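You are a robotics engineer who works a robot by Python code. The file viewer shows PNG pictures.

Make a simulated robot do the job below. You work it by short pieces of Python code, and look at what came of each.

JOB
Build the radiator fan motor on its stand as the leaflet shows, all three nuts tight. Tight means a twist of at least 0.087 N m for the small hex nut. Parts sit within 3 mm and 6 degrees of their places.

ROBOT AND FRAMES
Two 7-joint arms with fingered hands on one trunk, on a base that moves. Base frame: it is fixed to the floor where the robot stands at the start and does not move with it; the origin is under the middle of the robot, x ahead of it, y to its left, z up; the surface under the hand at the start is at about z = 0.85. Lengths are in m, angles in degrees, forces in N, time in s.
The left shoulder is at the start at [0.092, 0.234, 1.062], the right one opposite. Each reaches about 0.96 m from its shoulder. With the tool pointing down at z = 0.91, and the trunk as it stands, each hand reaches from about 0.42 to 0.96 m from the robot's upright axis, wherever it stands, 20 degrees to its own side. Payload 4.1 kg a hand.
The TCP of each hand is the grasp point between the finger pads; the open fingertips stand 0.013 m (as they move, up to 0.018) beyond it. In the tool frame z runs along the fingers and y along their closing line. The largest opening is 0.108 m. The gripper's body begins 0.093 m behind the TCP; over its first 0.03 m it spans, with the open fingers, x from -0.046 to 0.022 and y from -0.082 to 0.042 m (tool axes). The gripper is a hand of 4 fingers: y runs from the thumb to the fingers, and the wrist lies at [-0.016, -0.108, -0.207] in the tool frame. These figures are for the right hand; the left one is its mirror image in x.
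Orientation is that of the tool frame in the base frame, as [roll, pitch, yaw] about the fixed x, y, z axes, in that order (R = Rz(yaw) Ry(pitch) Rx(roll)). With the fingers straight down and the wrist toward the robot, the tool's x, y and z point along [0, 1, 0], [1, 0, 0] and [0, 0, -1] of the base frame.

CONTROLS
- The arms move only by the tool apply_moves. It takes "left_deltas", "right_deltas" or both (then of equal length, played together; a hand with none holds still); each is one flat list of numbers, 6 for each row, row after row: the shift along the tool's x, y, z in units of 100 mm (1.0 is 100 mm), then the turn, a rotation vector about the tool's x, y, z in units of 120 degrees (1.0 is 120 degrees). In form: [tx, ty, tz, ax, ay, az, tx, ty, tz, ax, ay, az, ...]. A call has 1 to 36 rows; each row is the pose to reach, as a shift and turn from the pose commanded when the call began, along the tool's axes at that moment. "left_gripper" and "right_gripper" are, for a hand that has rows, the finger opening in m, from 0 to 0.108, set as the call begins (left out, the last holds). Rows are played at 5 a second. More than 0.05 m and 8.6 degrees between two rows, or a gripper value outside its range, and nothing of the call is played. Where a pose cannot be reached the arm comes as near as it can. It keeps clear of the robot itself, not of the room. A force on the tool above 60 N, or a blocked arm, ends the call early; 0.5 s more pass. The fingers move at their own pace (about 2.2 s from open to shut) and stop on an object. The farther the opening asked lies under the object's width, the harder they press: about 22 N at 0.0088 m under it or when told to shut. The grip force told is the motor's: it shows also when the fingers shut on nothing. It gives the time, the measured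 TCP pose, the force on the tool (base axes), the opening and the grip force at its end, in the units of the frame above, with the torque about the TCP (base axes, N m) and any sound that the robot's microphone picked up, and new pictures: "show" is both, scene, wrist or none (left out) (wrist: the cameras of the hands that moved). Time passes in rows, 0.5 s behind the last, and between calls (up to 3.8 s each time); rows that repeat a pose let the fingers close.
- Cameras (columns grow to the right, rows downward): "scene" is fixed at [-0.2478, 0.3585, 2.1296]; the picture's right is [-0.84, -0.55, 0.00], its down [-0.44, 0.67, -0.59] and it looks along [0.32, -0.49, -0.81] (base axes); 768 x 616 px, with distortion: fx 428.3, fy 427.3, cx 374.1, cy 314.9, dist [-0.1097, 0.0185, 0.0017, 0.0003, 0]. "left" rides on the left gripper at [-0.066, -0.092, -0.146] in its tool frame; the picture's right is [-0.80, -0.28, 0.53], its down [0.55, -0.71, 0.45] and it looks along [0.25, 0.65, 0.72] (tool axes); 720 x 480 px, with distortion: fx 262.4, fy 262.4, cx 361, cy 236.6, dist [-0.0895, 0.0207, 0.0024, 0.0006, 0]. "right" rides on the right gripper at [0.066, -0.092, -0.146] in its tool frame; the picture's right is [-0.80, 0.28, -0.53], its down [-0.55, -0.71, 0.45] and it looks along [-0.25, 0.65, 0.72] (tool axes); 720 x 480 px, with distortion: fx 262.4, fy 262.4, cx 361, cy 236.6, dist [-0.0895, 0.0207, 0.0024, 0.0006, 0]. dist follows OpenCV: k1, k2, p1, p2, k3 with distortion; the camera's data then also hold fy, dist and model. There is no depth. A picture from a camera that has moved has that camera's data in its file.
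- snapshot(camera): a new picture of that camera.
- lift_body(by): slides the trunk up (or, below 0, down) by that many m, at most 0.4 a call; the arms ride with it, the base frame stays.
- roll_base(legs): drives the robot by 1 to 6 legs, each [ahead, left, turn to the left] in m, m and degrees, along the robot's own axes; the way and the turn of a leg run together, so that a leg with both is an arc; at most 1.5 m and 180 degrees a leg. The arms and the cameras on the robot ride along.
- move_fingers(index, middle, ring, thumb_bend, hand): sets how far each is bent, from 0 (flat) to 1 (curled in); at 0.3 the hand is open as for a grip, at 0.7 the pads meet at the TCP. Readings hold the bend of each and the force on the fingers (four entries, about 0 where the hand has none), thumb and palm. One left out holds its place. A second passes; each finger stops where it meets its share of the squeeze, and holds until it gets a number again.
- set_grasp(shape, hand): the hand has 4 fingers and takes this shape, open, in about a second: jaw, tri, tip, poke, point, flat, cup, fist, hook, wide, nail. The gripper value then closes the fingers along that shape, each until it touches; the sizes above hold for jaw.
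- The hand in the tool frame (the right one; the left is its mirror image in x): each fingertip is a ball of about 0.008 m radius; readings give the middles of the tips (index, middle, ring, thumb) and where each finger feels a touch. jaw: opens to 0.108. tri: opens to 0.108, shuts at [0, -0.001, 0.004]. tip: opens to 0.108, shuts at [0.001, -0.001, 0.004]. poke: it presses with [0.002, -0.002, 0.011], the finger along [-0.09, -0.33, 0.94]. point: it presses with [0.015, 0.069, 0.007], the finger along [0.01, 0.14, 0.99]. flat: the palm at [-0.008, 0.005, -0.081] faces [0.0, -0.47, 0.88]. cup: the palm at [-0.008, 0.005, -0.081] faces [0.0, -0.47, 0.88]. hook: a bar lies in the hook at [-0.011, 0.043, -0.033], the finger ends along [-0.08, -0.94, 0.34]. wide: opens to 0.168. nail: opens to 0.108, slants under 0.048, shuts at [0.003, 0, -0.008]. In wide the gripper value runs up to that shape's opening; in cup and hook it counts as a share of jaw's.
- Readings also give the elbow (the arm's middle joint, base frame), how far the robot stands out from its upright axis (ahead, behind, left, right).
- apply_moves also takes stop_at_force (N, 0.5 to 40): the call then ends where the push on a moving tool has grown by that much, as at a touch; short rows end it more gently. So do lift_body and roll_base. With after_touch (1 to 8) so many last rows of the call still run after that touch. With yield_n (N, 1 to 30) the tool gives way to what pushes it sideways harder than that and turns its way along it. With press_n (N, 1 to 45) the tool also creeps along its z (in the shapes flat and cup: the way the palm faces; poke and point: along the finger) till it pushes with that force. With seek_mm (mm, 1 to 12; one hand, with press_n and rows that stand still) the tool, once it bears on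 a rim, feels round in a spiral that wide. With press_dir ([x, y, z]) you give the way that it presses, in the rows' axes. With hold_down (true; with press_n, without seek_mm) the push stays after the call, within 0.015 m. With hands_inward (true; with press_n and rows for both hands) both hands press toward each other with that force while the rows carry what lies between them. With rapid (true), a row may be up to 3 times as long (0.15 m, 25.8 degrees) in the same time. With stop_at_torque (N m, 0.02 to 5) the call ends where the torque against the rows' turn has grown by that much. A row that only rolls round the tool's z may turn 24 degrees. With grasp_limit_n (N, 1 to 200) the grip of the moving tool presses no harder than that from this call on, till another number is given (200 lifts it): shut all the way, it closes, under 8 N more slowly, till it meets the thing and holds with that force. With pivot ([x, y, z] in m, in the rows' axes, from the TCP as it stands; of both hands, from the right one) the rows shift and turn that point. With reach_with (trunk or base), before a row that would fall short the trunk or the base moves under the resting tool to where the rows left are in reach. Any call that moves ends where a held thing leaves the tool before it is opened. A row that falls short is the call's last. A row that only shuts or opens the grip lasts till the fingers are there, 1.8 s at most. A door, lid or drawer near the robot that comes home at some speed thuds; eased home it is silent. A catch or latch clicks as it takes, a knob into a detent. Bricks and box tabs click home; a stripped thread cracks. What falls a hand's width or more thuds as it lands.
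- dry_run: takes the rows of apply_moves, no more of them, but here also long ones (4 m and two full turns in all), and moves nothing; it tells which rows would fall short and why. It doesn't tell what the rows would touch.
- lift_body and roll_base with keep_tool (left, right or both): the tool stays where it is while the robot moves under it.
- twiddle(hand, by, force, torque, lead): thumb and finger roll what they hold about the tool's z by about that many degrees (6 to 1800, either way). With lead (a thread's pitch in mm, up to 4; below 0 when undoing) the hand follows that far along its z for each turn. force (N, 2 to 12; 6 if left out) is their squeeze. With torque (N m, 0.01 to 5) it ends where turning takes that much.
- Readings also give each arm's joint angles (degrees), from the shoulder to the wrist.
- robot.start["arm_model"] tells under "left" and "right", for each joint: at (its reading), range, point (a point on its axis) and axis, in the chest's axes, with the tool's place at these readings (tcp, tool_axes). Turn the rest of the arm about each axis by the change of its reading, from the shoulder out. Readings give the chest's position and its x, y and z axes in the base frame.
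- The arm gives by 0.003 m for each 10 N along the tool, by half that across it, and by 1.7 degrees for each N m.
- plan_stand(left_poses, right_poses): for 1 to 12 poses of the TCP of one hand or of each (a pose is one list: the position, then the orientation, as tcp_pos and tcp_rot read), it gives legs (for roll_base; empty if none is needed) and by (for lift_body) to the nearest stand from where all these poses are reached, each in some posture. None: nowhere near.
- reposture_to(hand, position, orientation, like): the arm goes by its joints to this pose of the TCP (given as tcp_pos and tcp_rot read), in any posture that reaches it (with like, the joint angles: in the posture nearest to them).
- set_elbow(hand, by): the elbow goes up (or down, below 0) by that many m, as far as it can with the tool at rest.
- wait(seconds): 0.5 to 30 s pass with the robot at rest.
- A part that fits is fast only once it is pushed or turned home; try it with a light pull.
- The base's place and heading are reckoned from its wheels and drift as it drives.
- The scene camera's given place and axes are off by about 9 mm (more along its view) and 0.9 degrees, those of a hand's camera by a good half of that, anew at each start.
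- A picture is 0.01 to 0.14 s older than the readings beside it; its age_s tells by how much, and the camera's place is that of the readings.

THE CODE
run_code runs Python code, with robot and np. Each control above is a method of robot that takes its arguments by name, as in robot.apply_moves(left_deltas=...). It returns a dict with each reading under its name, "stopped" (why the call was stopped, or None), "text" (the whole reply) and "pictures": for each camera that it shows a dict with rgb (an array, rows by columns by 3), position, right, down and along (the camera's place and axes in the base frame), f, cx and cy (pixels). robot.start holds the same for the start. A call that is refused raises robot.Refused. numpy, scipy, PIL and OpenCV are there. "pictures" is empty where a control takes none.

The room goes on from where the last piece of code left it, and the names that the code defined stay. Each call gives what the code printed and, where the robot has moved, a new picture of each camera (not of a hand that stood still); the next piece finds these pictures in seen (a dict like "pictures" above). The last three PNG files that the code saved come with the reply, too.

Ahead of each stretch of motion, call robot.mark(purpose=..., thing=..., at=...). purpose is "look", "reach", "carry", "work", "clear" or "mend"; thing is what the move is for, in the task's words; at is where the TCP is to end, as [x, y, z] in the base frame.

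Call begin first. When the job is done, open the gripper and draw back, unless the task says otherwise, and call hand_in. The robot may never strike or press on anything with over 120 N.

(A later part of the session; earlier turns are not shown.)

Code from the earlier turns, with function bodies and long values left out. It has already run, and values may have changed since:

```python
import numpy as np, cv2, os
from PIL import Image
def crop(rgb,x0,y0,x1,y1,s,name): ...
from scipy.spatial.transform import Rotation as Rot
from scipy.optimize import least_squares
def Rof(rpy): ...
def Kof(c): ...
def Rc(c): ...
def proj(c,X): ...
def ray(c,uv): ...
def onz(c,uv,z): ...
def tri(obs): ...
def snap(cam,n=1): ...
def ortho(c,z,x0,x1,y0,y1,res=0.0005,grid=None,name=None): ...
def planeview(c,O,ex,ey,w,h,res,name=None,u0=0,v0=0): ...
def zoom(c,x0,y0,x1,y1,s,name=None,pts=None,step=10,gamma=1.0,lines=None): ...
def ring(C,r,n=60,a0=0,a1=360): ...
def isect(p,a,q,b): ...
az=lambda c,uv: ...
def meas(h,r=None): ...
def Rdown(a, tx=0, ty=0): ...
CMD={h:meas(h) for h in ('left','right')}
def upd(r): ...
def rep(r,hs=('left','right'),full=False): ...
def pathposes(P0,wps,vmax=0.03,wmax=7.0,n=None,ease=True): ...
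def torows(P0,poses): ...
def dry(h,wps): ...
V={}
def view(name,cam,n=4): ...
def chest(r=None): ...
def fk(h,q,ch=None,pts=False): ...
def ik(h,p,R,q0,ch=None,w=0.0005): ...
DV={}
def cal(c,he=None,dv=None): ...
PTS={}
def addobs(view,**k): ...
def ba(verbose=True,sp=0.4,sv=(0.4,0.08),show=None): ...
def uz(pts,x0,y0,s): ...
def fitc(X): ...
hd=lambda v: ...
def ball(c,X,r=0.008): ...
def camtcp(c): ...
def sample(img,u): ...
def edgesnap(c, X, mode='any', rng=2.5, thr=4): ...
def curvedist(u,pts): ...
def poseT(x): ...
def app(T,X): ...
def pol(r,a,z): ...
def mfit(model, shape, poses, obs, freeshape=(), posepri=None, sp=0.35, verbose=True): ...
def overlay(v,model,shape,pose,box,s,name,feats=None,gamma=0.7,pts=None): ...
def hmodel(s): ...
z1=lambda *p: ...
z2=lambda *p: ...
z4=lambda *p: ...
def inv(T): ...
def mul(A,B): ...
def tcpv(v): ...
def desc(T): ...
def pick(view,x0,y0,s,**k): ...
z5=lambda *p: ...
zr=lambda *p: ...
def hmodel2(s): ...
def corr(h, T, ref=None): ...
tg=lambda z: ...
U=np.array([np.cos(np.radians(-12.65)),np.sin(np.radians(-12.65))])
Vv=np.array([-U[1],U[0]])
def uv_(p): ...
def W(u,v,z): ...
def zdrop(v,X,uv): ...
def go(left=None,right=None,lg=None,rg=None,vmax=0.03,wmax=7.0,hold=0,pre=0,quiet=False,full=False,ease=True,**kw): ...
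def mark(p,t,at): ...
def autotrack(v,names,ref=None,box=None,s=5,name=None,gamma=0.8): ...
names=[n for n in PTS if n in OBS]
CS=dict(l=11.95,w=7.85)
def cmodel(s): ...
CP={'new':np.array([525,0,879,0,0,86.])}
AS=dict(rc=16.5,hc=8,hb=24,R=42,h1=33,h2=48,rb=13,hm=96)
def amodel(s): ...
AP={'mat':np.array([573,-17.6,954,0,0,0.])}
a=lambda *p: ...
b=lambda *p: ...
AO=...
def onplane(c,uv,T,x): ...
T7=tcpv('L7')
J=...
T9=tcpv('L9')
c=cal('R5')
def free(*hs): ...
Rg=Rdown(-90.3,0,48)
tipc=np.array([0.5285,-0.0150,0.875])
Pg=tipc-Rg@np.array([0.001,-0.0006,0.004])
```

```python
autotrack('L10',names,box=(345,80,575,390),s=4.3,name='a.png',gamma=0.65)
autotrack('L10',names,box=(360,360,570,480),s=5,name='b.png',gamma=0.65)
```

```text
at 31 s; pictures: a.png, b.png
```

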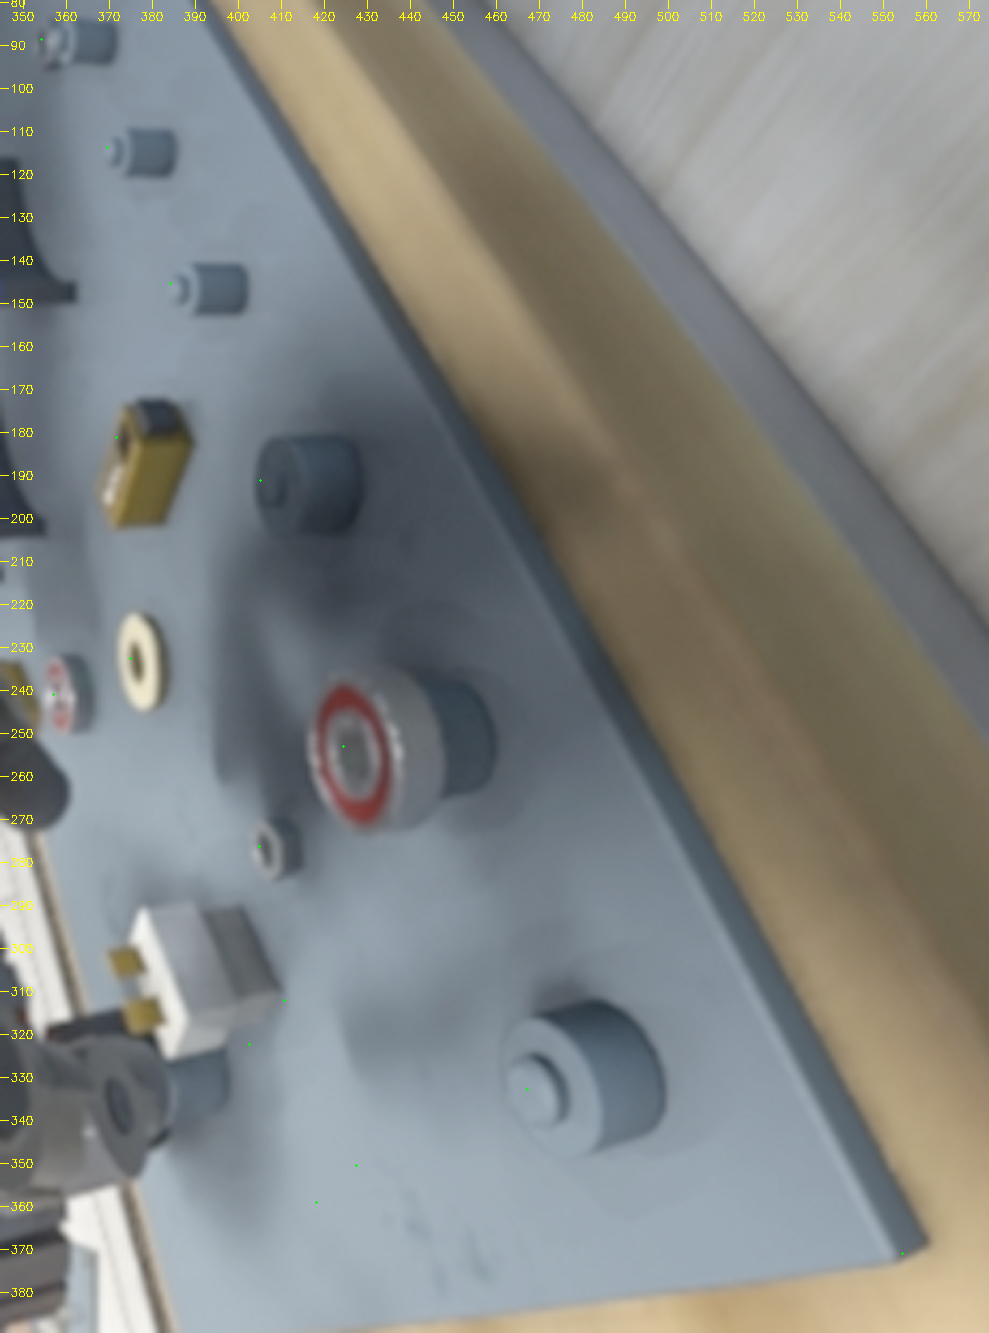

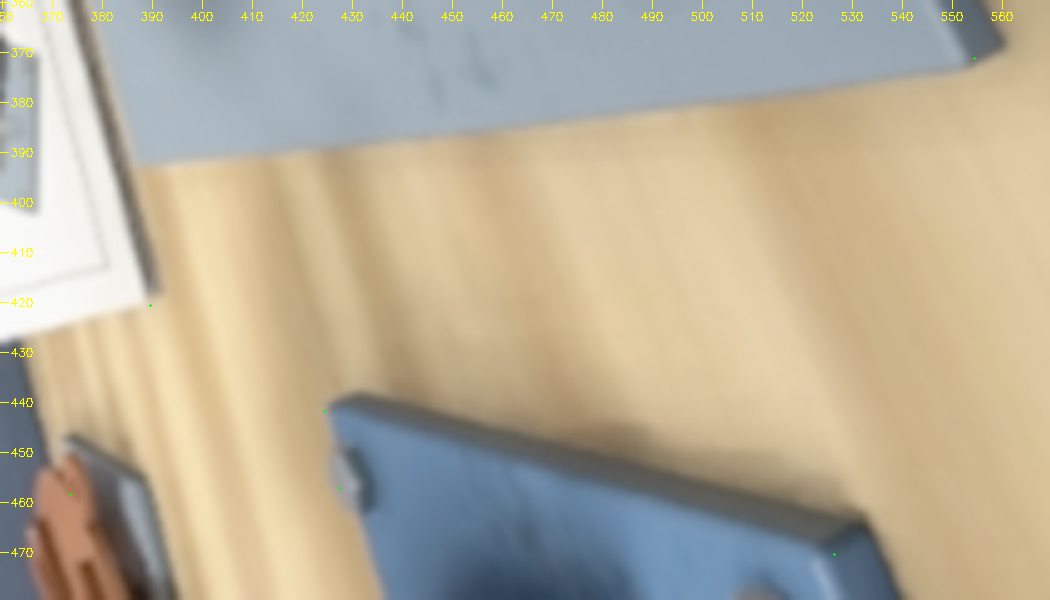

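```python
pick('L10',345,80,4.3,peg5=(112,152),peg4=(177,288),br1w=(123,440),peg3=(268,490),wash=(137,662),brgA=(59,695),brgB=(354,754),nutB=(264,848),peg1=(532,1091),matFL=(893,1263))
pick('L10',360,360,5,plBR=(326,405),scrBR=(344,472),plFR=(816,549),leafBL=(146,303))
ba(verbose=False,show=('mat','pl','wash','nut','brg','so','si'))
a=lambda *p:uz(p,262,188,14);b=lambda *p:uz(np.array(p)-[560,0],333,270,14);d=lambda *p:uz(p,290,230,5)
mfit(cmodel,CS,CP,[('R5','new','c1',a((152,163))[0]),('R5','new','c2',a((298,122))[0]),('R5','new','c3',a((438,347))[0]),('R5','new','c4',a((286,398))[0]),('L9','new','c1',b((920,358))[0]),('L9','new','c2',b((772,503))[0]),('L9','new','c4',b((808,85))[0]),('L10','new','c1',d((496,434))[0]),('L10','new','c2',d((473,485))[0]),('L10','new','c4',d((442,303))[0])],posepri={'new':([525,0,879,0,0,86],[50,50,5,.1,.1,30])})
print('block bottom',zdrop('L10',app(poseT(CP['new']),cmodel(CS)['c4']/1000),d((500,300))[0]),'plug bottom',onz(cal('L10'),d((603,402),(560,304)),PTS['matFL'][2]+0.0008))
```

```text
left [-1.11  1.56 -5.01  0.49 -0.03  0.21] +- [0.56 0.56 0.8  0.1  0.1  0.09]
right [-1.69  0.7   3.58  0.03  0.03 -0.36] +- [1.08 1.06 1.01 0.16 0.15 0.1 ]
scene [ 5.88 -5.88 -4.51  0.1  -0.09 -0.35] +- [4.94 4.99 4.29 0.18 0.21 0.14]
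L7 17 rms 0.27 [-0.14 -0.38 -0.17  0.03  0.01 -0.07] [('plFR', array([-0.1, -1.1]))]
plBL [0.6259 0.1966 0.8596] [1.2 0.5 3.6]
plFL [0.5138 0.2216 0.8579] [0.3 0.3 1.1]
wash [ 0.514  -0.0837  0.8623] [0.5 0.6 0.8]
brgA [ 0.558  -0.1159  0.8648] [0.6 0.6 0.8]
nutA [ 0.5669 -0.2892  0.8626] [0.9 0.9 1.5]
matBR [ 0.5793 -0.3674  0.8592] [1.  1.2 1.8]
plFR [0.487  0.1019 0.8589] [0.4 0.4 0.8]
plBR [0.599  0.077  0.8594] [0.6 0.4 0.8]
matFL [0.4379 0.0733 0.8574] [0.4 0.4 0.8]
brgB [ 0.4467 -0.      0.8747] [0.4 0.5 0.8]
nutB [ 0.4992 -0.021   0.863 ] [0.5 0.6 0.8]
nutC [ 0.4198 -0.1984  0.8615] [0.7 0.8 1.2]
soFL [0.4869 0.1777 0.9233] [0.4 0.4 1. ]
soFR [0.4816 0.1528 0.9232] [0.4 0.4 0.9]
soFRb [0.4815 0.1529 0.9104] [0.4 0.4 0.9]
soBR [0.5028 0.1481 0.9238] [0.5 0.4 0.9]
soBL [0.5092 0.1728 0.9228] [0.5 0.4 1. ]
siFL [0.4894 0.1748 0.9216] [0.4 0.4 1. ]
siBL [0.501  0.1724 0.9227] [0.5 0.4 1. ]
siBR [0.4961 0.1518 0.9242] [0.4 0.4 0.9]
   R5 c1 2 [-0.6  0.4]
   R5 c2 2 [0.2 0.2]
   R5 c3 2 [0.2 0.2]
   R5 c4 2 [0.  0.3]
   L9 c1 2 [0.4 0.4]
   L9 c2 2 [0.8 0. ]
   L9 c4 2 [0.2 0.4]
   L10 c1 2 [-0.8  0.2]
   L10 c2 2 [-0.3 -0.6]
   L10 c4 2 [-0.4  0.5]
new [529.87 -15.19 879.65   0.01  -0.01  90.22] +- [0.21 0.14 0.19 0.1  0.1  0.63]
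block bottom (array([10.5617]), array([-0.2326, -1.187 ])) plug bottom [[ 0.5255 -0.006   0.8582]
 [ 0.5246 -0.0245  0.8582]]
at 31 s; pictures: none, as the robot has not moved
```

```python
Rg=Rdown(-89.8,0,48)
tipc=np.array([0.5293,-0.0152,0.8748]);Pg=tipc-Rg@np.array([0.001,-0.0006,0.004])
r=go(left=[(Pg,Rg)],vmax=0.008,stop_at_force=3)
if not r['stopped']:
    free('left')
    r=go(left=[CMD['left']],lg=0.0,grasp_limit_n=14,hold=3,full=True)
view('L11','left');view('R7','right');DV['R7']=DV['R1'];V['R7']['tcp']=V['R1']['tcp']
overlay('L11',cmodel,CS,CP['new'],(290,220,450,370),5,'a.png')
```

```text
t 33.2 stopped: None
  > left joints allow a turn about the tool's z of: [120.0, -100.0]
left [0.5237, -0.0154, 0.8772] [179.8, -48.1, 0.2] F [0.3, 0.5, 0.1] T [-0.04, -0.02, -0.02] open 0.0402 grip 0.1
   meas-cmd mm [-2.   0.4  0.5] deg [-0.13 -0.1  -0.15] meanF None touch None
t 35.5 stopped: None
  > left joints allow a turn about the tool's z of: [120.0, -100.0]
left [0.5236, -0.0154, 0.8772] [179.8, -48.1, 0.2] F [-0.2, -0.1, -0.3] T [0.01, 0.01, -0.04] open 0.02 grip 14.4
   tips [[0.0004, 0.0159, 0.004], [0.0093, -0.0032, -0.0626], [0.027, -0.0059, -0.0694], [0.0012, -0.018, 0.0021]] ff [12.1, 0.1, 0.0, 0.0, 12.2, 0.0] bend [0.63, 1.0, 1.0, 0.62] 
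   q [44.3, 38.4, -70.9, 135.3, 7.2, -65.6, -2.9] elbow [0.3491, 0.4213, 0.9407]
   meas-cmd mm [-0.1  0.   0. ] deg [-0. -0.  0.] meanF [0.02, -0.06, 0.11] touch [[-0.0001, 0.0115, 0.0043], None, None, [-0.0004, -0.012, 0.0033]]
at 36 s; pictures: scene, left, a.png
```

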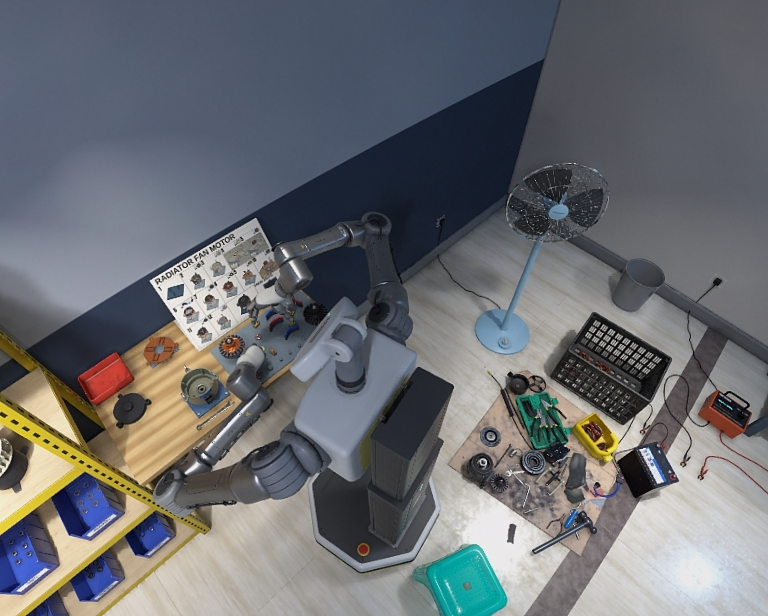

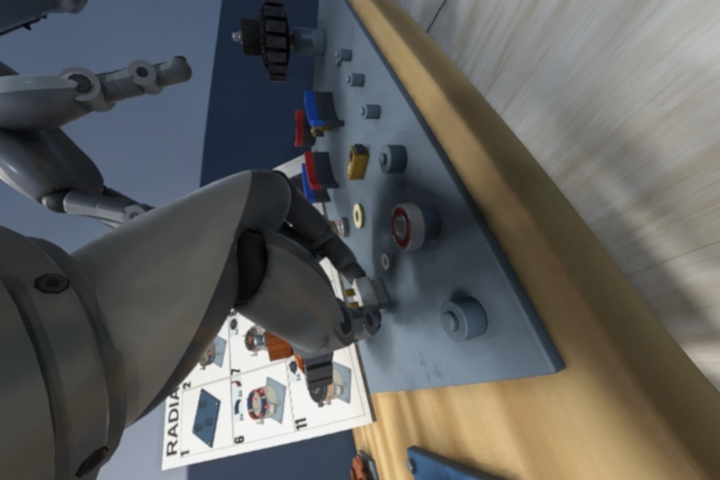

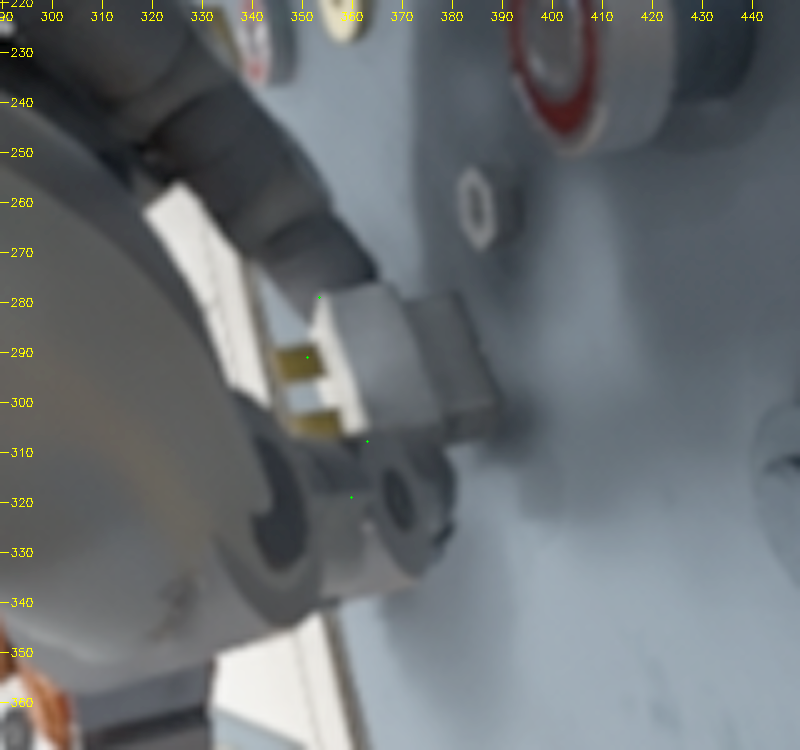

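```python
Tc=mul(inv(meas('left')),poseT(CP['new']));print(desc(Tc))
tgc=lambda z,du=0,dv=0:mul(poseT([492.8+du*U[0]+dv*Vv[0],163.4+du*U[1]+dv*Vv[1],z,0,0,77.35]),inv(Tc))
mark('carry','connector',tgc(933.7)[0])
free('left');p0,R0_=CMD['left']
r=go(left=[(p0+[-0.022,0,0.02],R0_),((0.47,0.04,0.94),Rdown(-95,0,48)),(tgc(960)[0]+[-0.006,-0.02,0],tgc(960)[1]),tgc(952)],vmax=0.022,hold=1,full=True);free('left')
view('L12','left');view('R8','right');DV['R8']=DV['R1'];V['R8']['tcp']=V['R1']['tcp']
T=mul(meas('left'),Tc);print(desc(T));CP['h']=np.r_[T[0]*1000,0,0,77.35]
overlay('L12',cmodel,CS,CP['h'],(320,240,440,360),7,'a.png')
overlay('R8',cmodel,CS,CP['h'],(150,10,240,100),9,'b.png')
```

```text
(array([ 0.006 , -0.0002,  0.003 ]), array([-131.9,    0.2,  -90. ]))
t 40.4 stopped: None
  > left joints allow a turn about the tool's z of: [150.0, -70.0]
left [0.4863, 0.1622, 0.9478] [179.8, -47.7, -12.3] F [0.4, 0.3, -0.5] T [0.02, -0.08, -0.01] open 0.0198 grip 14.1
   tips [[0.0004, 0.0159, 0.004], [0.0095, -0.0027, -0.0626], [0.0274, -0.0039, -0.0706], [0.0012, -0.018, 0.0021]] ff [11.7, 0.0, 0.0, 0.1, 11.8, 0.0] bend [0.64, 1.0, 1.0, 0.62] 
   q [92.2, 86.5, -121.8, 135.3, -46.0, -8.5, 65.1] elbow [0.2556, 0.5712, 1.2619]
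   meas-cmd mm [-0.3 -2.4 -1.7] deg [0.09 0.38 0.37] meanF None touch [[-0.0006, 0.0121, 0.0041], None, None, [-0.0004, -0.0126, 0.0025]]
(array([0.4925, 0.161 , 0.9502]), array([ 0.4, -0. , 77.7]))
at 40 s; pictures: scene, left, a.png, b.png
```

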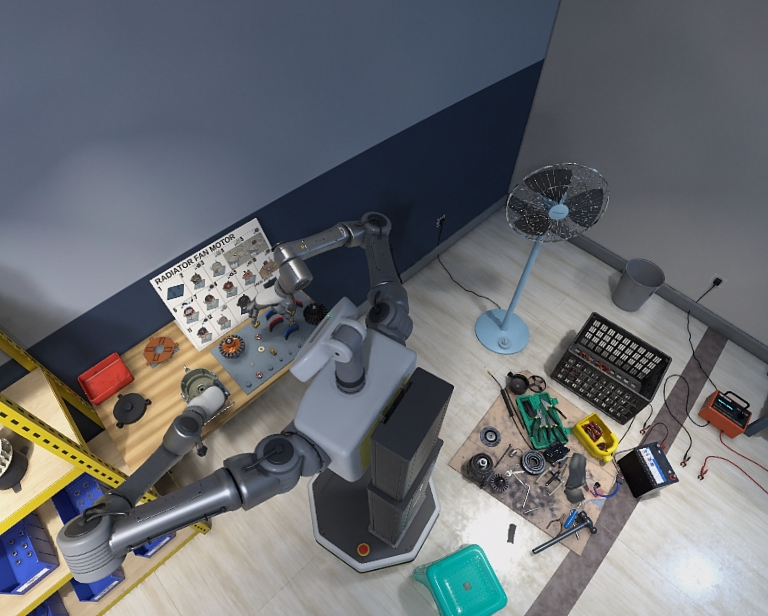

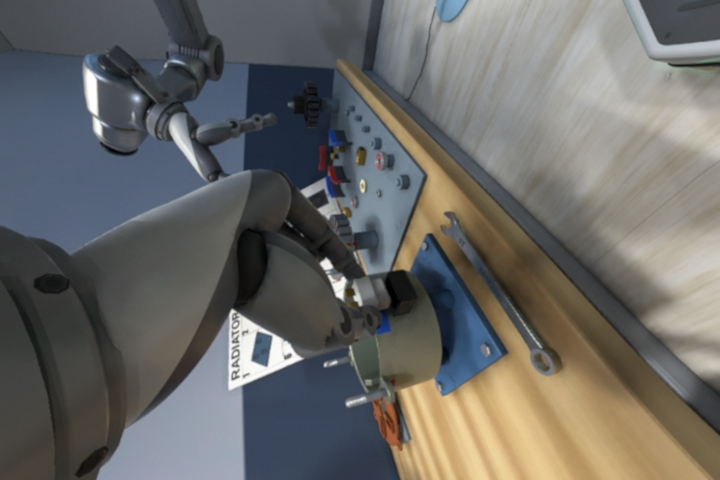

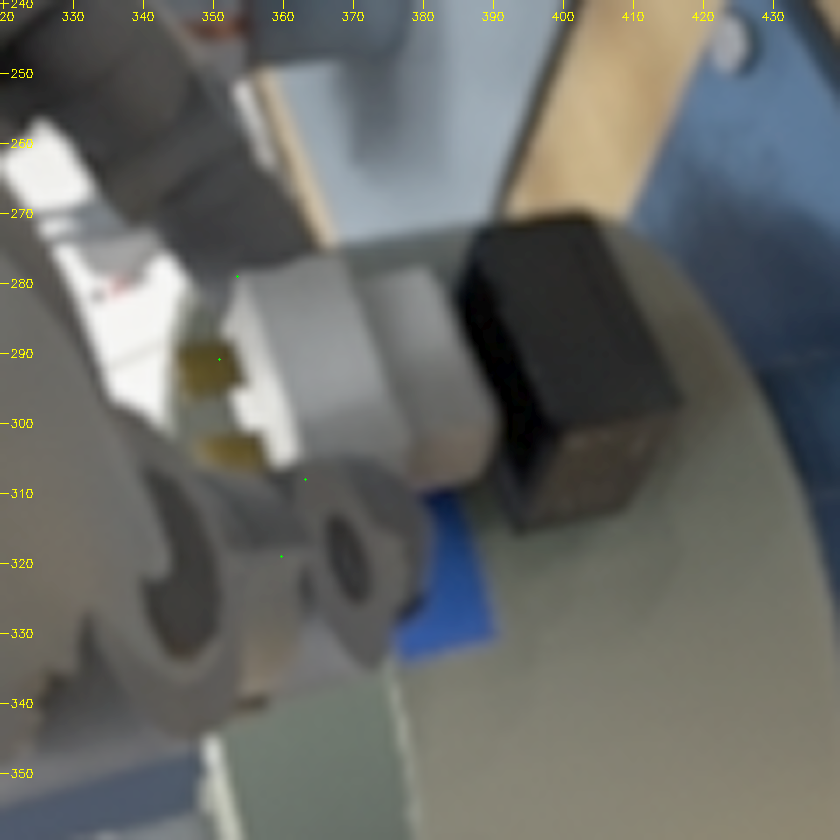

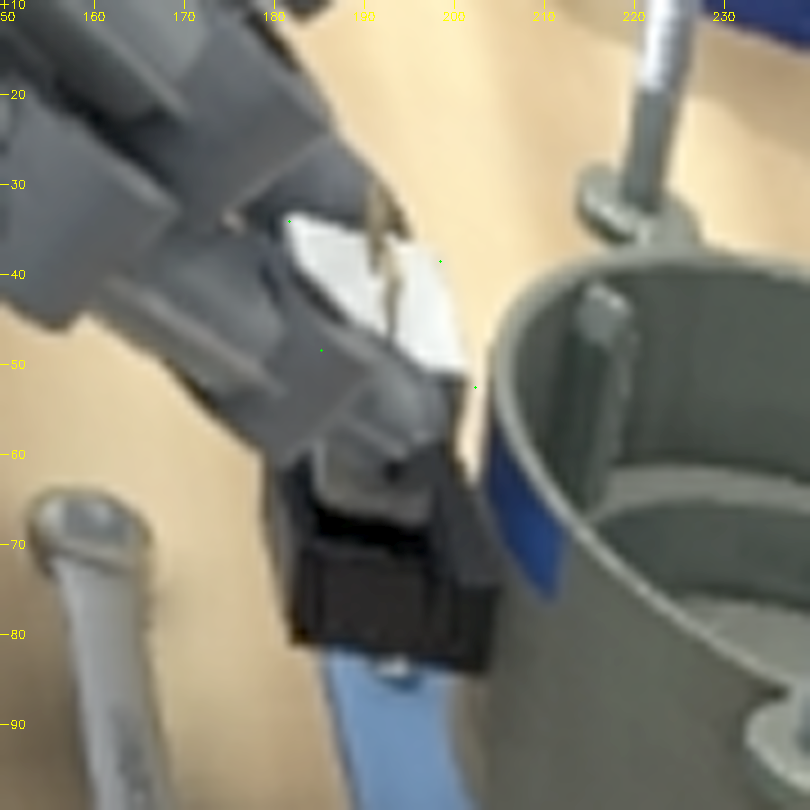

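```python
CS.update(pl=10,pw=5.7,h1=10.5,h2=21)
def cmodel(s):
    M={}
    for i,(sx,sy) in enumerate([(1,1),(1,-1),(-1,-1),(-1,1)],1):
        M['c%d'%i]=np.array([sx*s['l'],sy*s['w'],0]);M['b%d'%i]=np.array([sx*s['l'],sy*s['w'],-s['h1']]);M['p%d'%i]=np.array([sx*s['pl'],sy*s['pw'],-s['h2']])
    return M
a=lambda *p:uz(p,320,240,7)[0];b=lambda *p:uz(p,150,10,9)[0]
mfit(cmodel,CS,CP,[('L12','h','c4',a((235,273))),('L12','h','b4',a((343,253))),('L12','h','b1',a((410,430))),('L12','h','p4',a((428,268))),('L12','h','p1',a((501,420))),('L12','h','p2',a((485,480))),
('R8','h','c1',b((283,213))),('R8','h','c2',b((430,247))),('R8','h','c3',b((467,374))),('R8','h','p4',b((318,505))),('R8','h','p3',b((430,527)))],freeshape=['pl','pw','h2'],posepri={'h':(CP['h'].copy(),[5,5,5,2,2,2])})
KS=dict(l=12.65,w=8.6,wb=13.5,h=12.8)
def kmodel(s): return {'FL':np.array([s['l'],s['w'],0]),'FR':np.array([-s['l'],s['w'],0]),'FLb':np.array([s['l'],s['w'],-s['h']]),'FRb':np.array([-s['l'],s['w'],-s['h']]),'BL':np.array([s['l'],-s['wb'],0]),'BR':np.array([-s['l'],-s['wb'],0])}
KP={'k':np.array([492.8,163.4,923.2,0,0,77.35])}
mfit(kmodel,KS,KP,[('L12','k','FR',a((480,226))),('L12','k','FL',a((558,432))),('L12','k','FRb',a((592,213))),('L12','k','FLb',a((682,403))),('L12','k','BL',a((518,533))),('R8','k','FR',b((300,545))),('R8','k','FRb',b((291,641))),('R8','k','BR',b((500,592)))],posepri={'k':(KP['k'].copy(),[5,5,5,.2,.2,.3])})
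print('plug bottom centre',app(poseT(CP['h']),[0,0,-CS['h2']/1000]))
```

```text
L12 c4 2 [-0.   0.1]
   L12 b4 2 [-1.8  0.5]
   L12 b1 2 [0.  2.7]
   L12 p4 2 [ 0.3 -0.1]
   L12 p1 2 [-0.2 -0.1]
   L12 p2 2 [-1.3  0.2]
   R8 c1 2 [-1.2  0.3]
   R8 c2 2 [-0.7  0.7]
   R8 c3 2 [0.  0.4]
   R8 p4 2 [-0.   0.6]
   R8 p3 2 [-0.5  0.3]
{'pl': '9.74+-0.18', 'pw': '5.79+-0.19', 'h2': '21.48+-0.23'}
h [491.38 161.75 950.4   -0.94   0.26  79.58] +- [0.17 0.17 0.16 0.55 0.64 0.8 ]
   L12 FR 2 [-0.4  0.4]
   L12 FL 2 [ 1.2 -0. ]
   L12 FRb 2 [-1.2 -0.2]
   L12 FLb 2 [-0.3  0.7]
   L12 BL 2 [-0.5  0.8]
   R8 FR 2 [-0.8  1.6]
   R8 FRb 2 [-0.4  1.2]
   R8 BR 2 [-0.6  0.6]
k [491.96 161.86 923.42   0.     0.05  77.5 ] +- [0.18 0.18 0.16 0.19 0.19 0.28]
plug bottom centre [0.4913 0.1614 0.9289]
at 40 s; pictures: none, as the robot has not moved
```

```python
p0,R0_=CMD['left'];Rz=lambda a:Rot.from_euler('z',a,degrees=True).as_matrix()
Rn=Rz(-0.7)@R0_
r=go(left=[(p0+[0.0006,0.0006,-0.004],Rn),(p0+[0.0006,0.0006,-0.019],Rn)],vmax=0.003,ease=False,stop_at_force=4,full=True)
print('top',mul(meas('left'),Tc)[0])
view('L13','left');view('R9','right');DV['R9']=DV['R1'];V['R9']['tcp']=V['R1']['tcp']
Image.fromarray(np.hstack([zoom(V['L13'],330,250,420,340,7,gamma=0.6),zoom(V['R9'],150,10,240,100,7,gamma=0.6)])).save('a.png')
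```

```text
t 41.9 stopped: stopped in row 5 (left hand): the force on the tool changed by as much as was asked; the commanded pose now lies on the row's line, as far along as the tool got
  > left joints allow a turn about the tool's z of: [150.0, -80.0]
  > stopped in row 5 (left hand): the force on the tool changed by as much as was asked; the commanded pose now lies on the row's line, as far along as the tool got
left [0.4864, 0.1631, 0.9409] [179.1, -48.2, -12.7] F [0.5, -0.1, -0.2] T [0.02, 0.01, -0.01] open 0.0205 grip 13.9
   tips [[0.0004, 0.0159, 0.004], [0.0095, -0.0027, -0.0626], [0.0274, -0.0039, -0.0706], [0.0007, -0.018, 0.0038]] ff [12.7, 0.0, 0.0, 0.0, 12.7, 0.1] bend [0.63, 1.0, 1.0, 0.62] 
   q [86.6, 86.9, -116.2, 134.3, -48.2, -6.5, 65.6] elbow [0.2494, 0.5739, 1.2454]
   meas-cmd mm [0. 0. 0.] deg [0. 0. 0.] meanF None touch [[-0.0003, 0.0125, 0.0047], None, None, [0.0, -0.0124, 0.0036]]
top [0.4926 0.1619 0.9434]
at 42 s; pictures: scene, left, a.png
```

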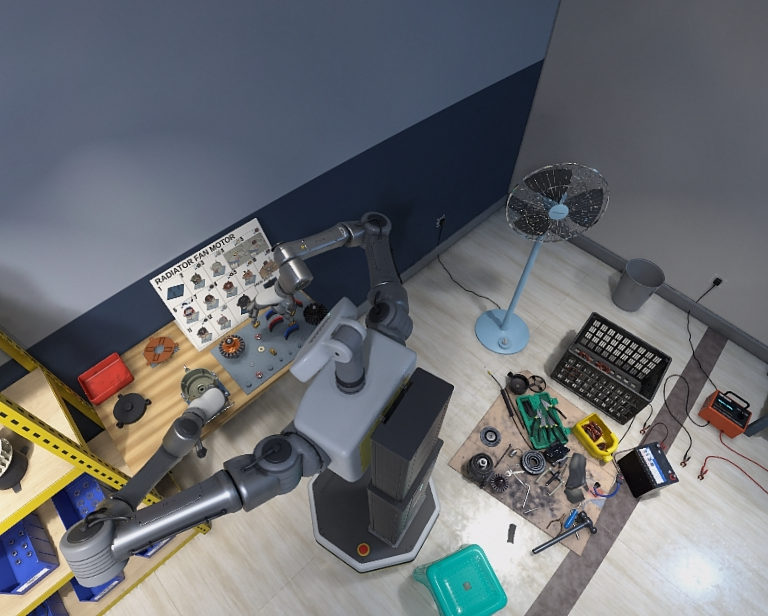

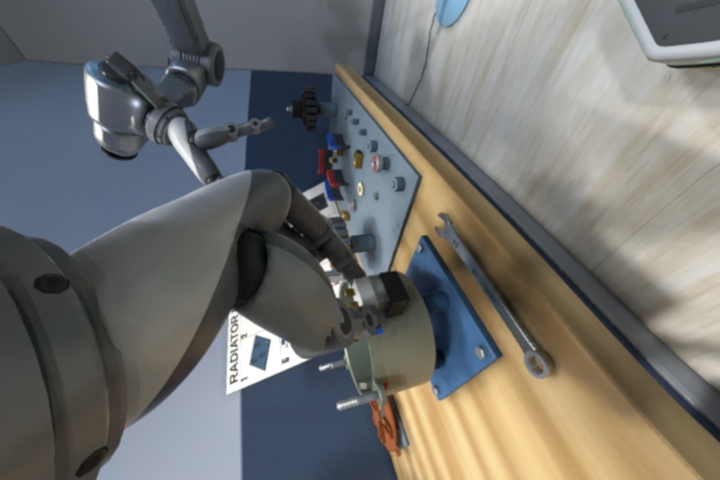

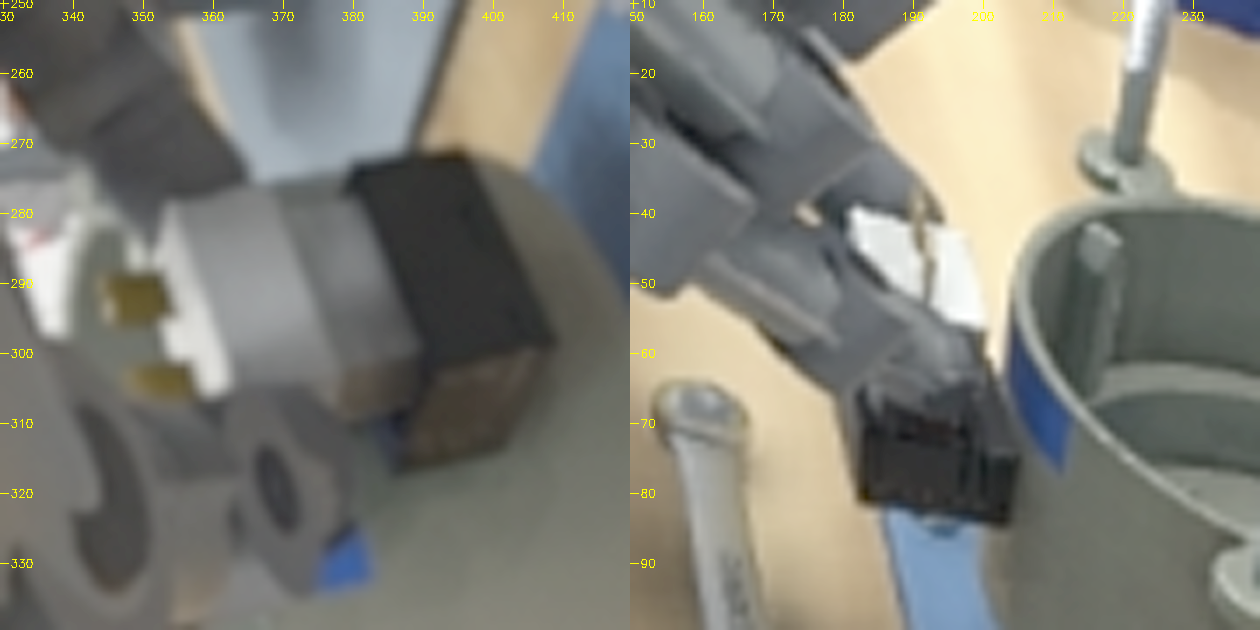

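```python
def dn(h): return [float(x) for x in CMD[h][1].T@np.array([0,0,-1.])]
mark('work','connector',CMD['left'][0]-[0,0,0.01])
r=go(left=[CMD['left']],hold=5,press_n=12,press_dir=dn('left'),seek_mm=2,full=True)
print('top',mul(meas('left'),Tc)[0])
view('L13','left');view('R9','right');DV['R9']=DV['R1'];V['R9']['tcp']=V['R1']['tcp']
Image.fromarray(np.hstack([zoom(V['L13'],330,250,420,340,7,gamma=0.6),zoom(V['R9'],150,10,240,100,7,gamma=0.6)])).save('a.png')
```

```text
t 44.4 stopped: stopped in row 6 (left hand): it sank and bears again, or is held from two sides; the commanded pose is now the measured one
  > left joints allow a turn about the tool's z of: [140.0, -190.0]
  > the left tool went since the first touch: [-0.0006, -0.0007, -0.0016]
  > heard: snap
  > stopped in row 6 (left hand): it sank and bears again, or is held from two sides; the commanded pose is now the measured one
left [0.4854, 0.1633, 0.9318] [179.9, -48.7, -13.1] F [0.3, 0.5, 6.9] T [0.01, -0.01, -0.01] open 0.0204 grip 14.5
   tips [[0.0004, 0.0159, 0.004], [0.0095, -0.0027, -0.0626], [0.0274, -0.0039, -0.0706], [0.0012, -0.0191, 0.0036]] ff [12.6, 0.0, 0.0, 0.0, 13.2, 0.0] bend [0.64, 1.0, 1.0, 0.62] 
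   q [85.7, 85.9, -117.3, 134.3, -48.7, -8.9, 64.4] elbow [0.2565, 0.5721, 1.2429]
   meas-cmd mm [0. 0. 0.] deg [0. 0. 0.] meanF [-0.02, 0.12, 4.56] touch [[0.0007, 0.0105, 0.0043], None, None, [0.0016, -0.0137, 0.0027]]
top [0.4915 0.1621 0.9343]
at 44 s; pictures: scene, left, a.png
```

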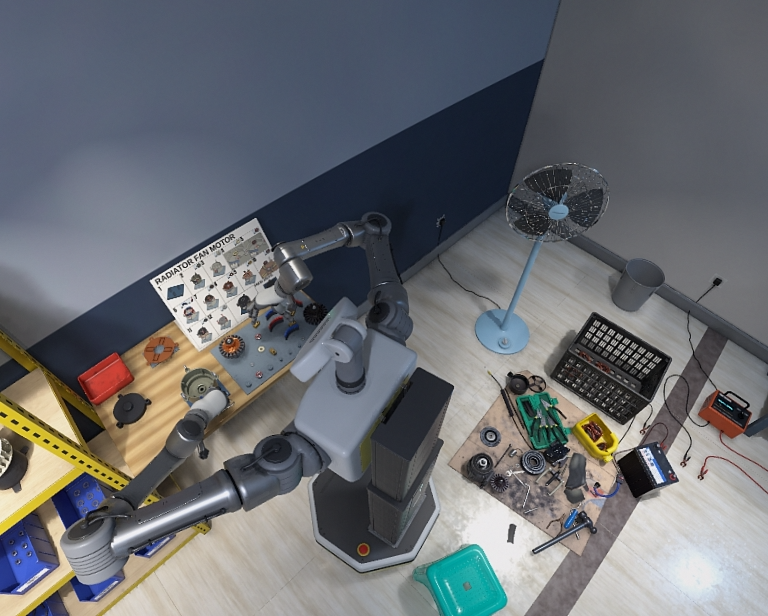

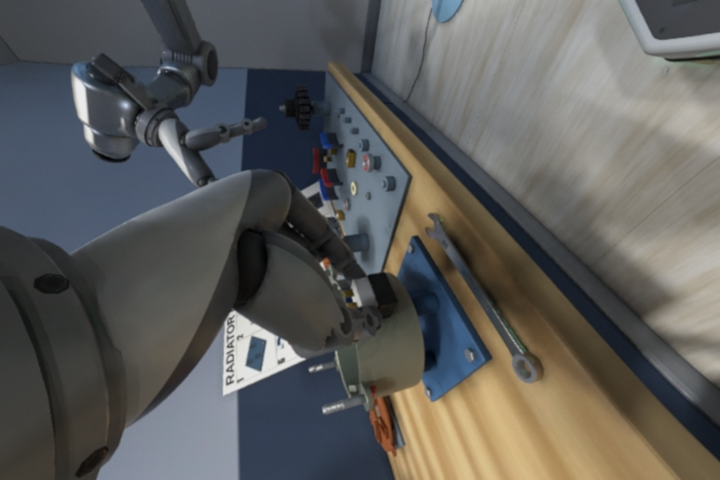

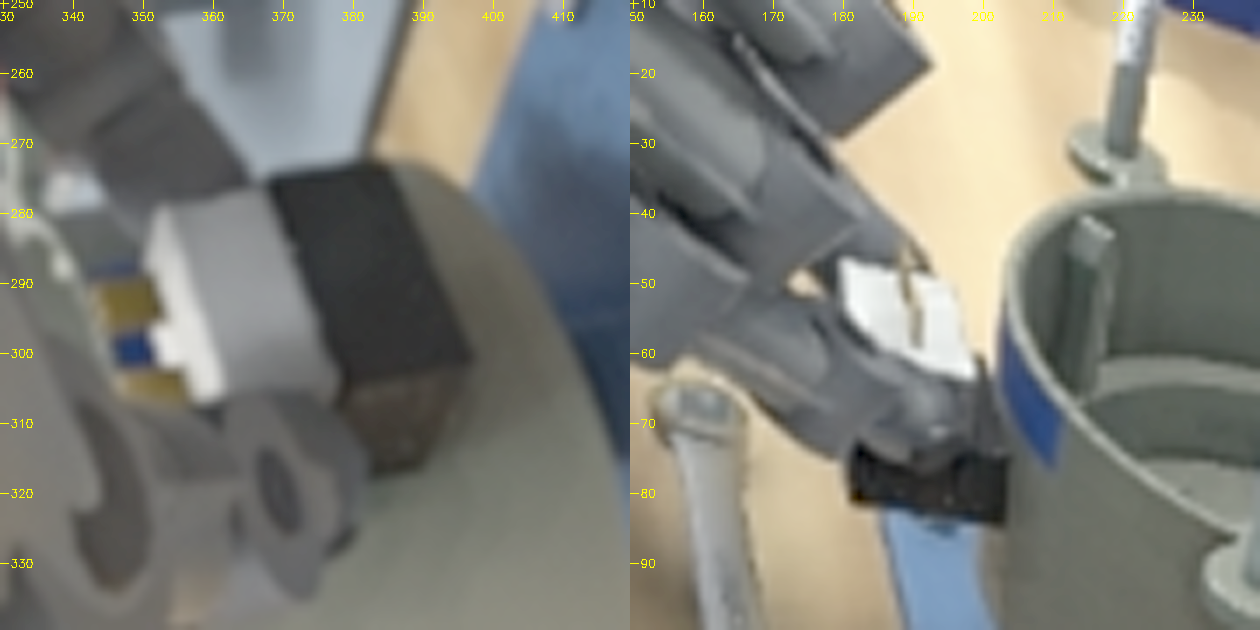

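```python
mark('clear','connector',(0.55,0.32,1.02))
p0,R0_=CMD['left']
r=go(left=[(p0+[-0.012,0.002,0.022],R0_),((0.465,0.21,1.0),Rdown(-88,0,32)),((0.55,0.32,1.02),Rdown(-55,0,0))],lg=0.05,pre=2,vmax=0.028,hold=1,full=True,grasp_limit_n=200);free('left')
view('L14','left');view('R10','right');DV['R10']=DV['R1'];V['R10']['tcp']=V['R1']['tcp']
ims=[]
for v in ('R10','L7','L10'):
    row=[]
    for n in ('wash','brgA','brgB'):
        u=proj(cal(v),PTS[n]);x,y=int(u[0])-22,int(u[1])-22;print(v,n,x,y)
        row.append(zoom(V[v],x,y,x+45,y+45,9,gamma=0.9))
    ims.append(np.hstack(row))
Image.fromarray(np.vstack(ims)).save('a.png')
```

```text
t 50.9 stopped: None
  > left joints allow a turn about the tool's z of: [330.0, -20.0]
left [0.5499, 0.3205, 1.0192] [180.0, 0.0, 35.2] F [0.2, 0.2, 0.0] T [-0.02, 0.0, -0.03] open 0.0503 grip 0.1
   tips [[0.0003, 0.0319, 0.0036], [0.0088, -0.0032, -0.051], [0.0268, -0.0076, -0.0597], [0.0019, -0.0328, 0.0039]] ff [0.0, 0.0, 0.0, 0.0, 0.0, 0.0] bend [0.51, 0.93, 0.95, 0.51] 
   q [111.2, 92.7, -123.3, 105.4, -42.8, 39.8, 130.6] elbow [0.21, 0.5707, 1.3084]
   meas-cmd mm [-0.1  0.5 -0.8] deg [ 0.  -0.   0.2] meanF None touch None
R10 wash 274 243
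R10 brgA 316 250
R10 brgB 182 196
L7 wash 441 106
L7 brgA 409 97
L7 brgB 508 143
L10 wash 354 211
L10 brgA 336 219
L10 brgB 404 232
at 51 s; pictures: scene, left, a.png
```

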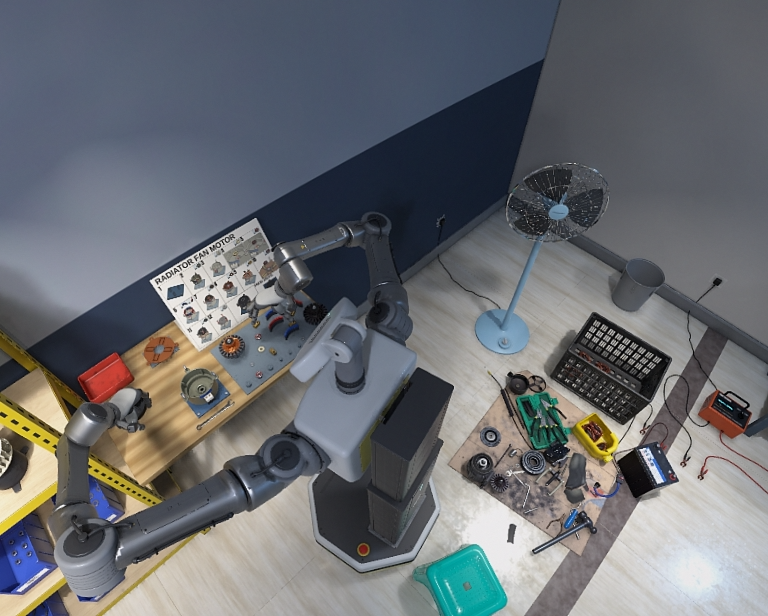

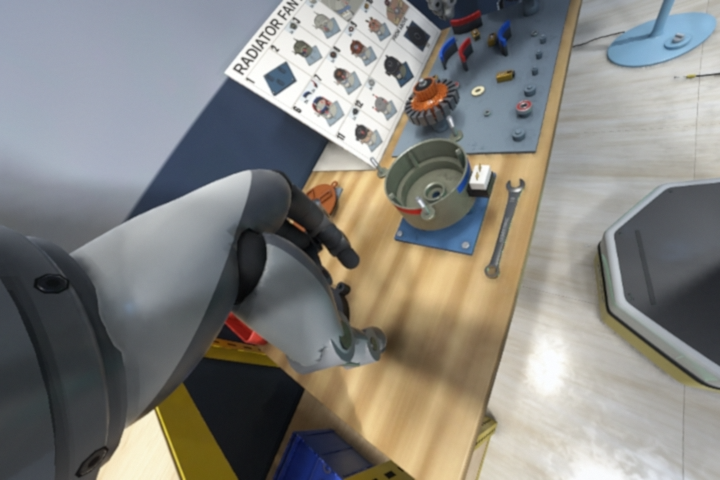

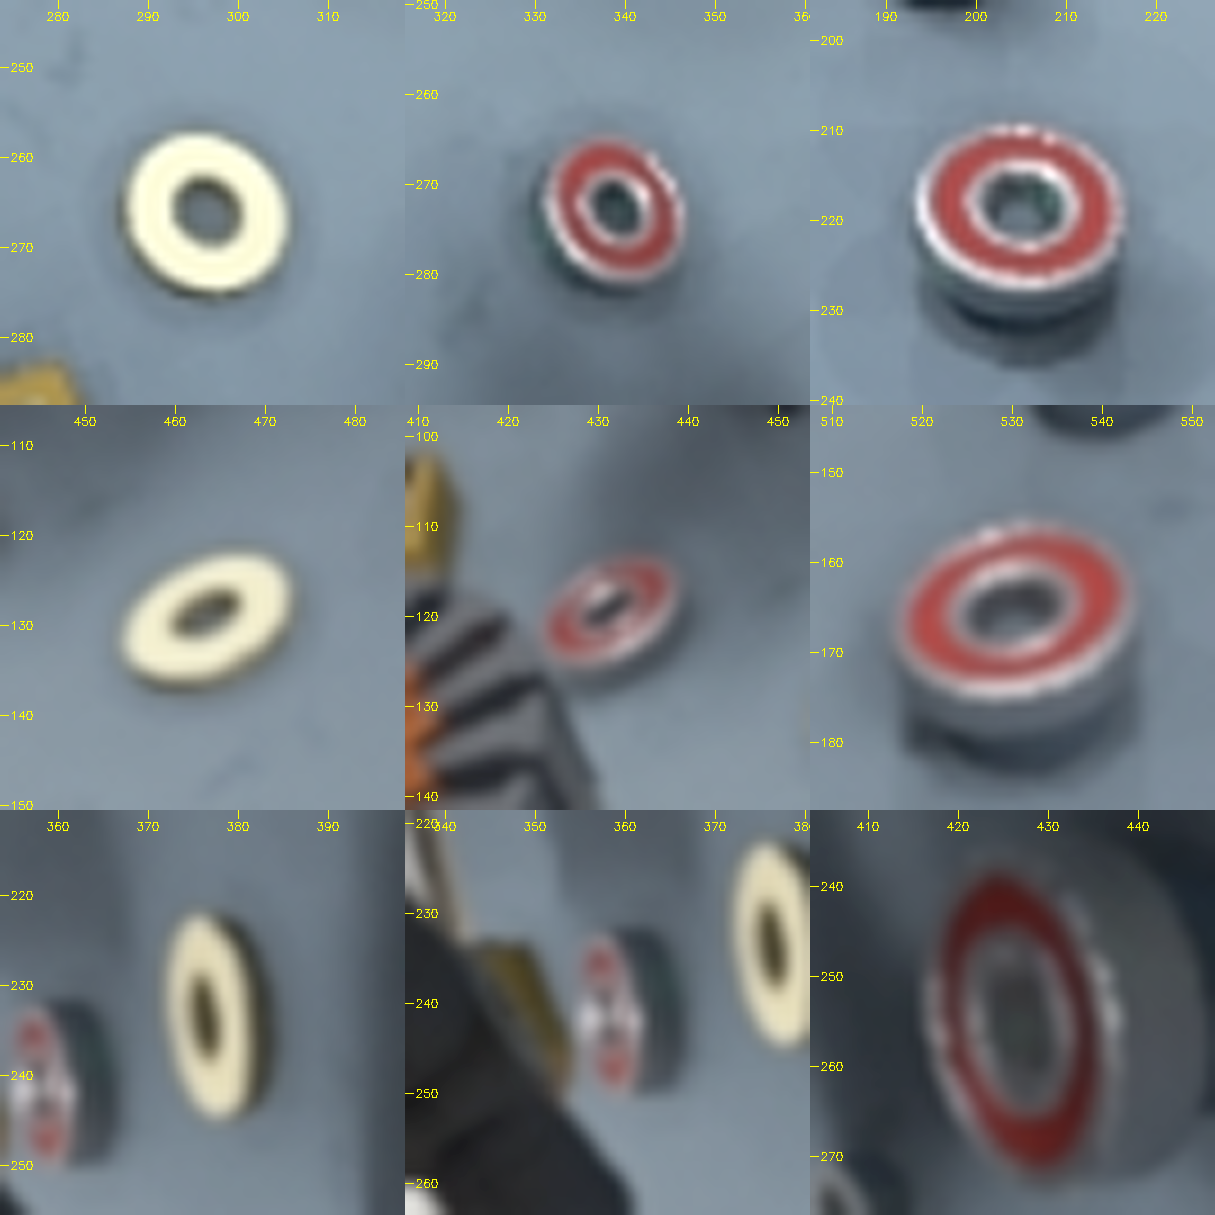

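```python
def ringfit(v,n,r0,z=None,mode='any',rng=2.0):
    c=cal(v);X=PTS[n].copy()
    if z: X[2]=z
    p=np.array([X[0],X[1],r0])
    for it in range(3):
        u=edgesnap(c,ring((p[0],p[1],X[2]),p[2],40)[:-1],mode,rng);P=onz(c,u,X[2])
        p=least_squares(lambda q:(np.linalg.norm(P[:,:2]-q[:2],axis=1)-q[2])*1000,p,loss='soft_l1',f_scale=0.3,x_scale=1e-3).x
    return p
for n,r0 in (('wash',.0115),('brgA',.0105),('brgB',.012)):
    print(n,PTS[n],[np.round(ringfit(v,n,r0)*1000,1) for v in ('R10','R0','L7') if not(v=='R0' and n=='brgB')])
print('brgB h',zdrop('L10',PTS['brgB']+[-0.0108,0.0052,0],(447.5,257)),'brgA h',zdrop('L10',PTS['brgA']+[-0.0095,0.003,0],(366.7,242)),'wash',zdrop('L10',PTS['wash']+[-0.011,0.004,0],(383.7,234)))
zoom(V['L14'],365,120,535,260,7,'a.png',gamma=0.7)
zoom(V['R10'],165,0,315,160,7,'b.png',gamma=0.7)
zoom(V['L8'],325,255,485,430,6.5,'c.png',gamma=0.7)
```

```text
wash [ 0.514  -0.0837  0.8623] [array([514.3, -84.3,  10.5]), array([514.2, -83.9,  10.5]), array([514.6, -83.9,  10.7])]
brgA [ 0.558  -0.1159  0.8648] [array([ 556.7, -116.6,    9.9]), array([ 558.1, -117.1,    9.7]), array([ 557.8, -115. ,   10.7])]
brgB [ 0.4467 -0.      0.8747] [array([446.4,  -1.6,   9.7]), array([446.6,   0.8,  10. ])]
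brgB h (array([5.344]), array([-1.5132, -9.6724])) brgA h (array([6.9592]), array([-0.6868, -5.5079])) wash (array([3.0769]), array([-0.7491, -6.489 ]))
at 51 s; pictures: a.png, b.png, c.png
```

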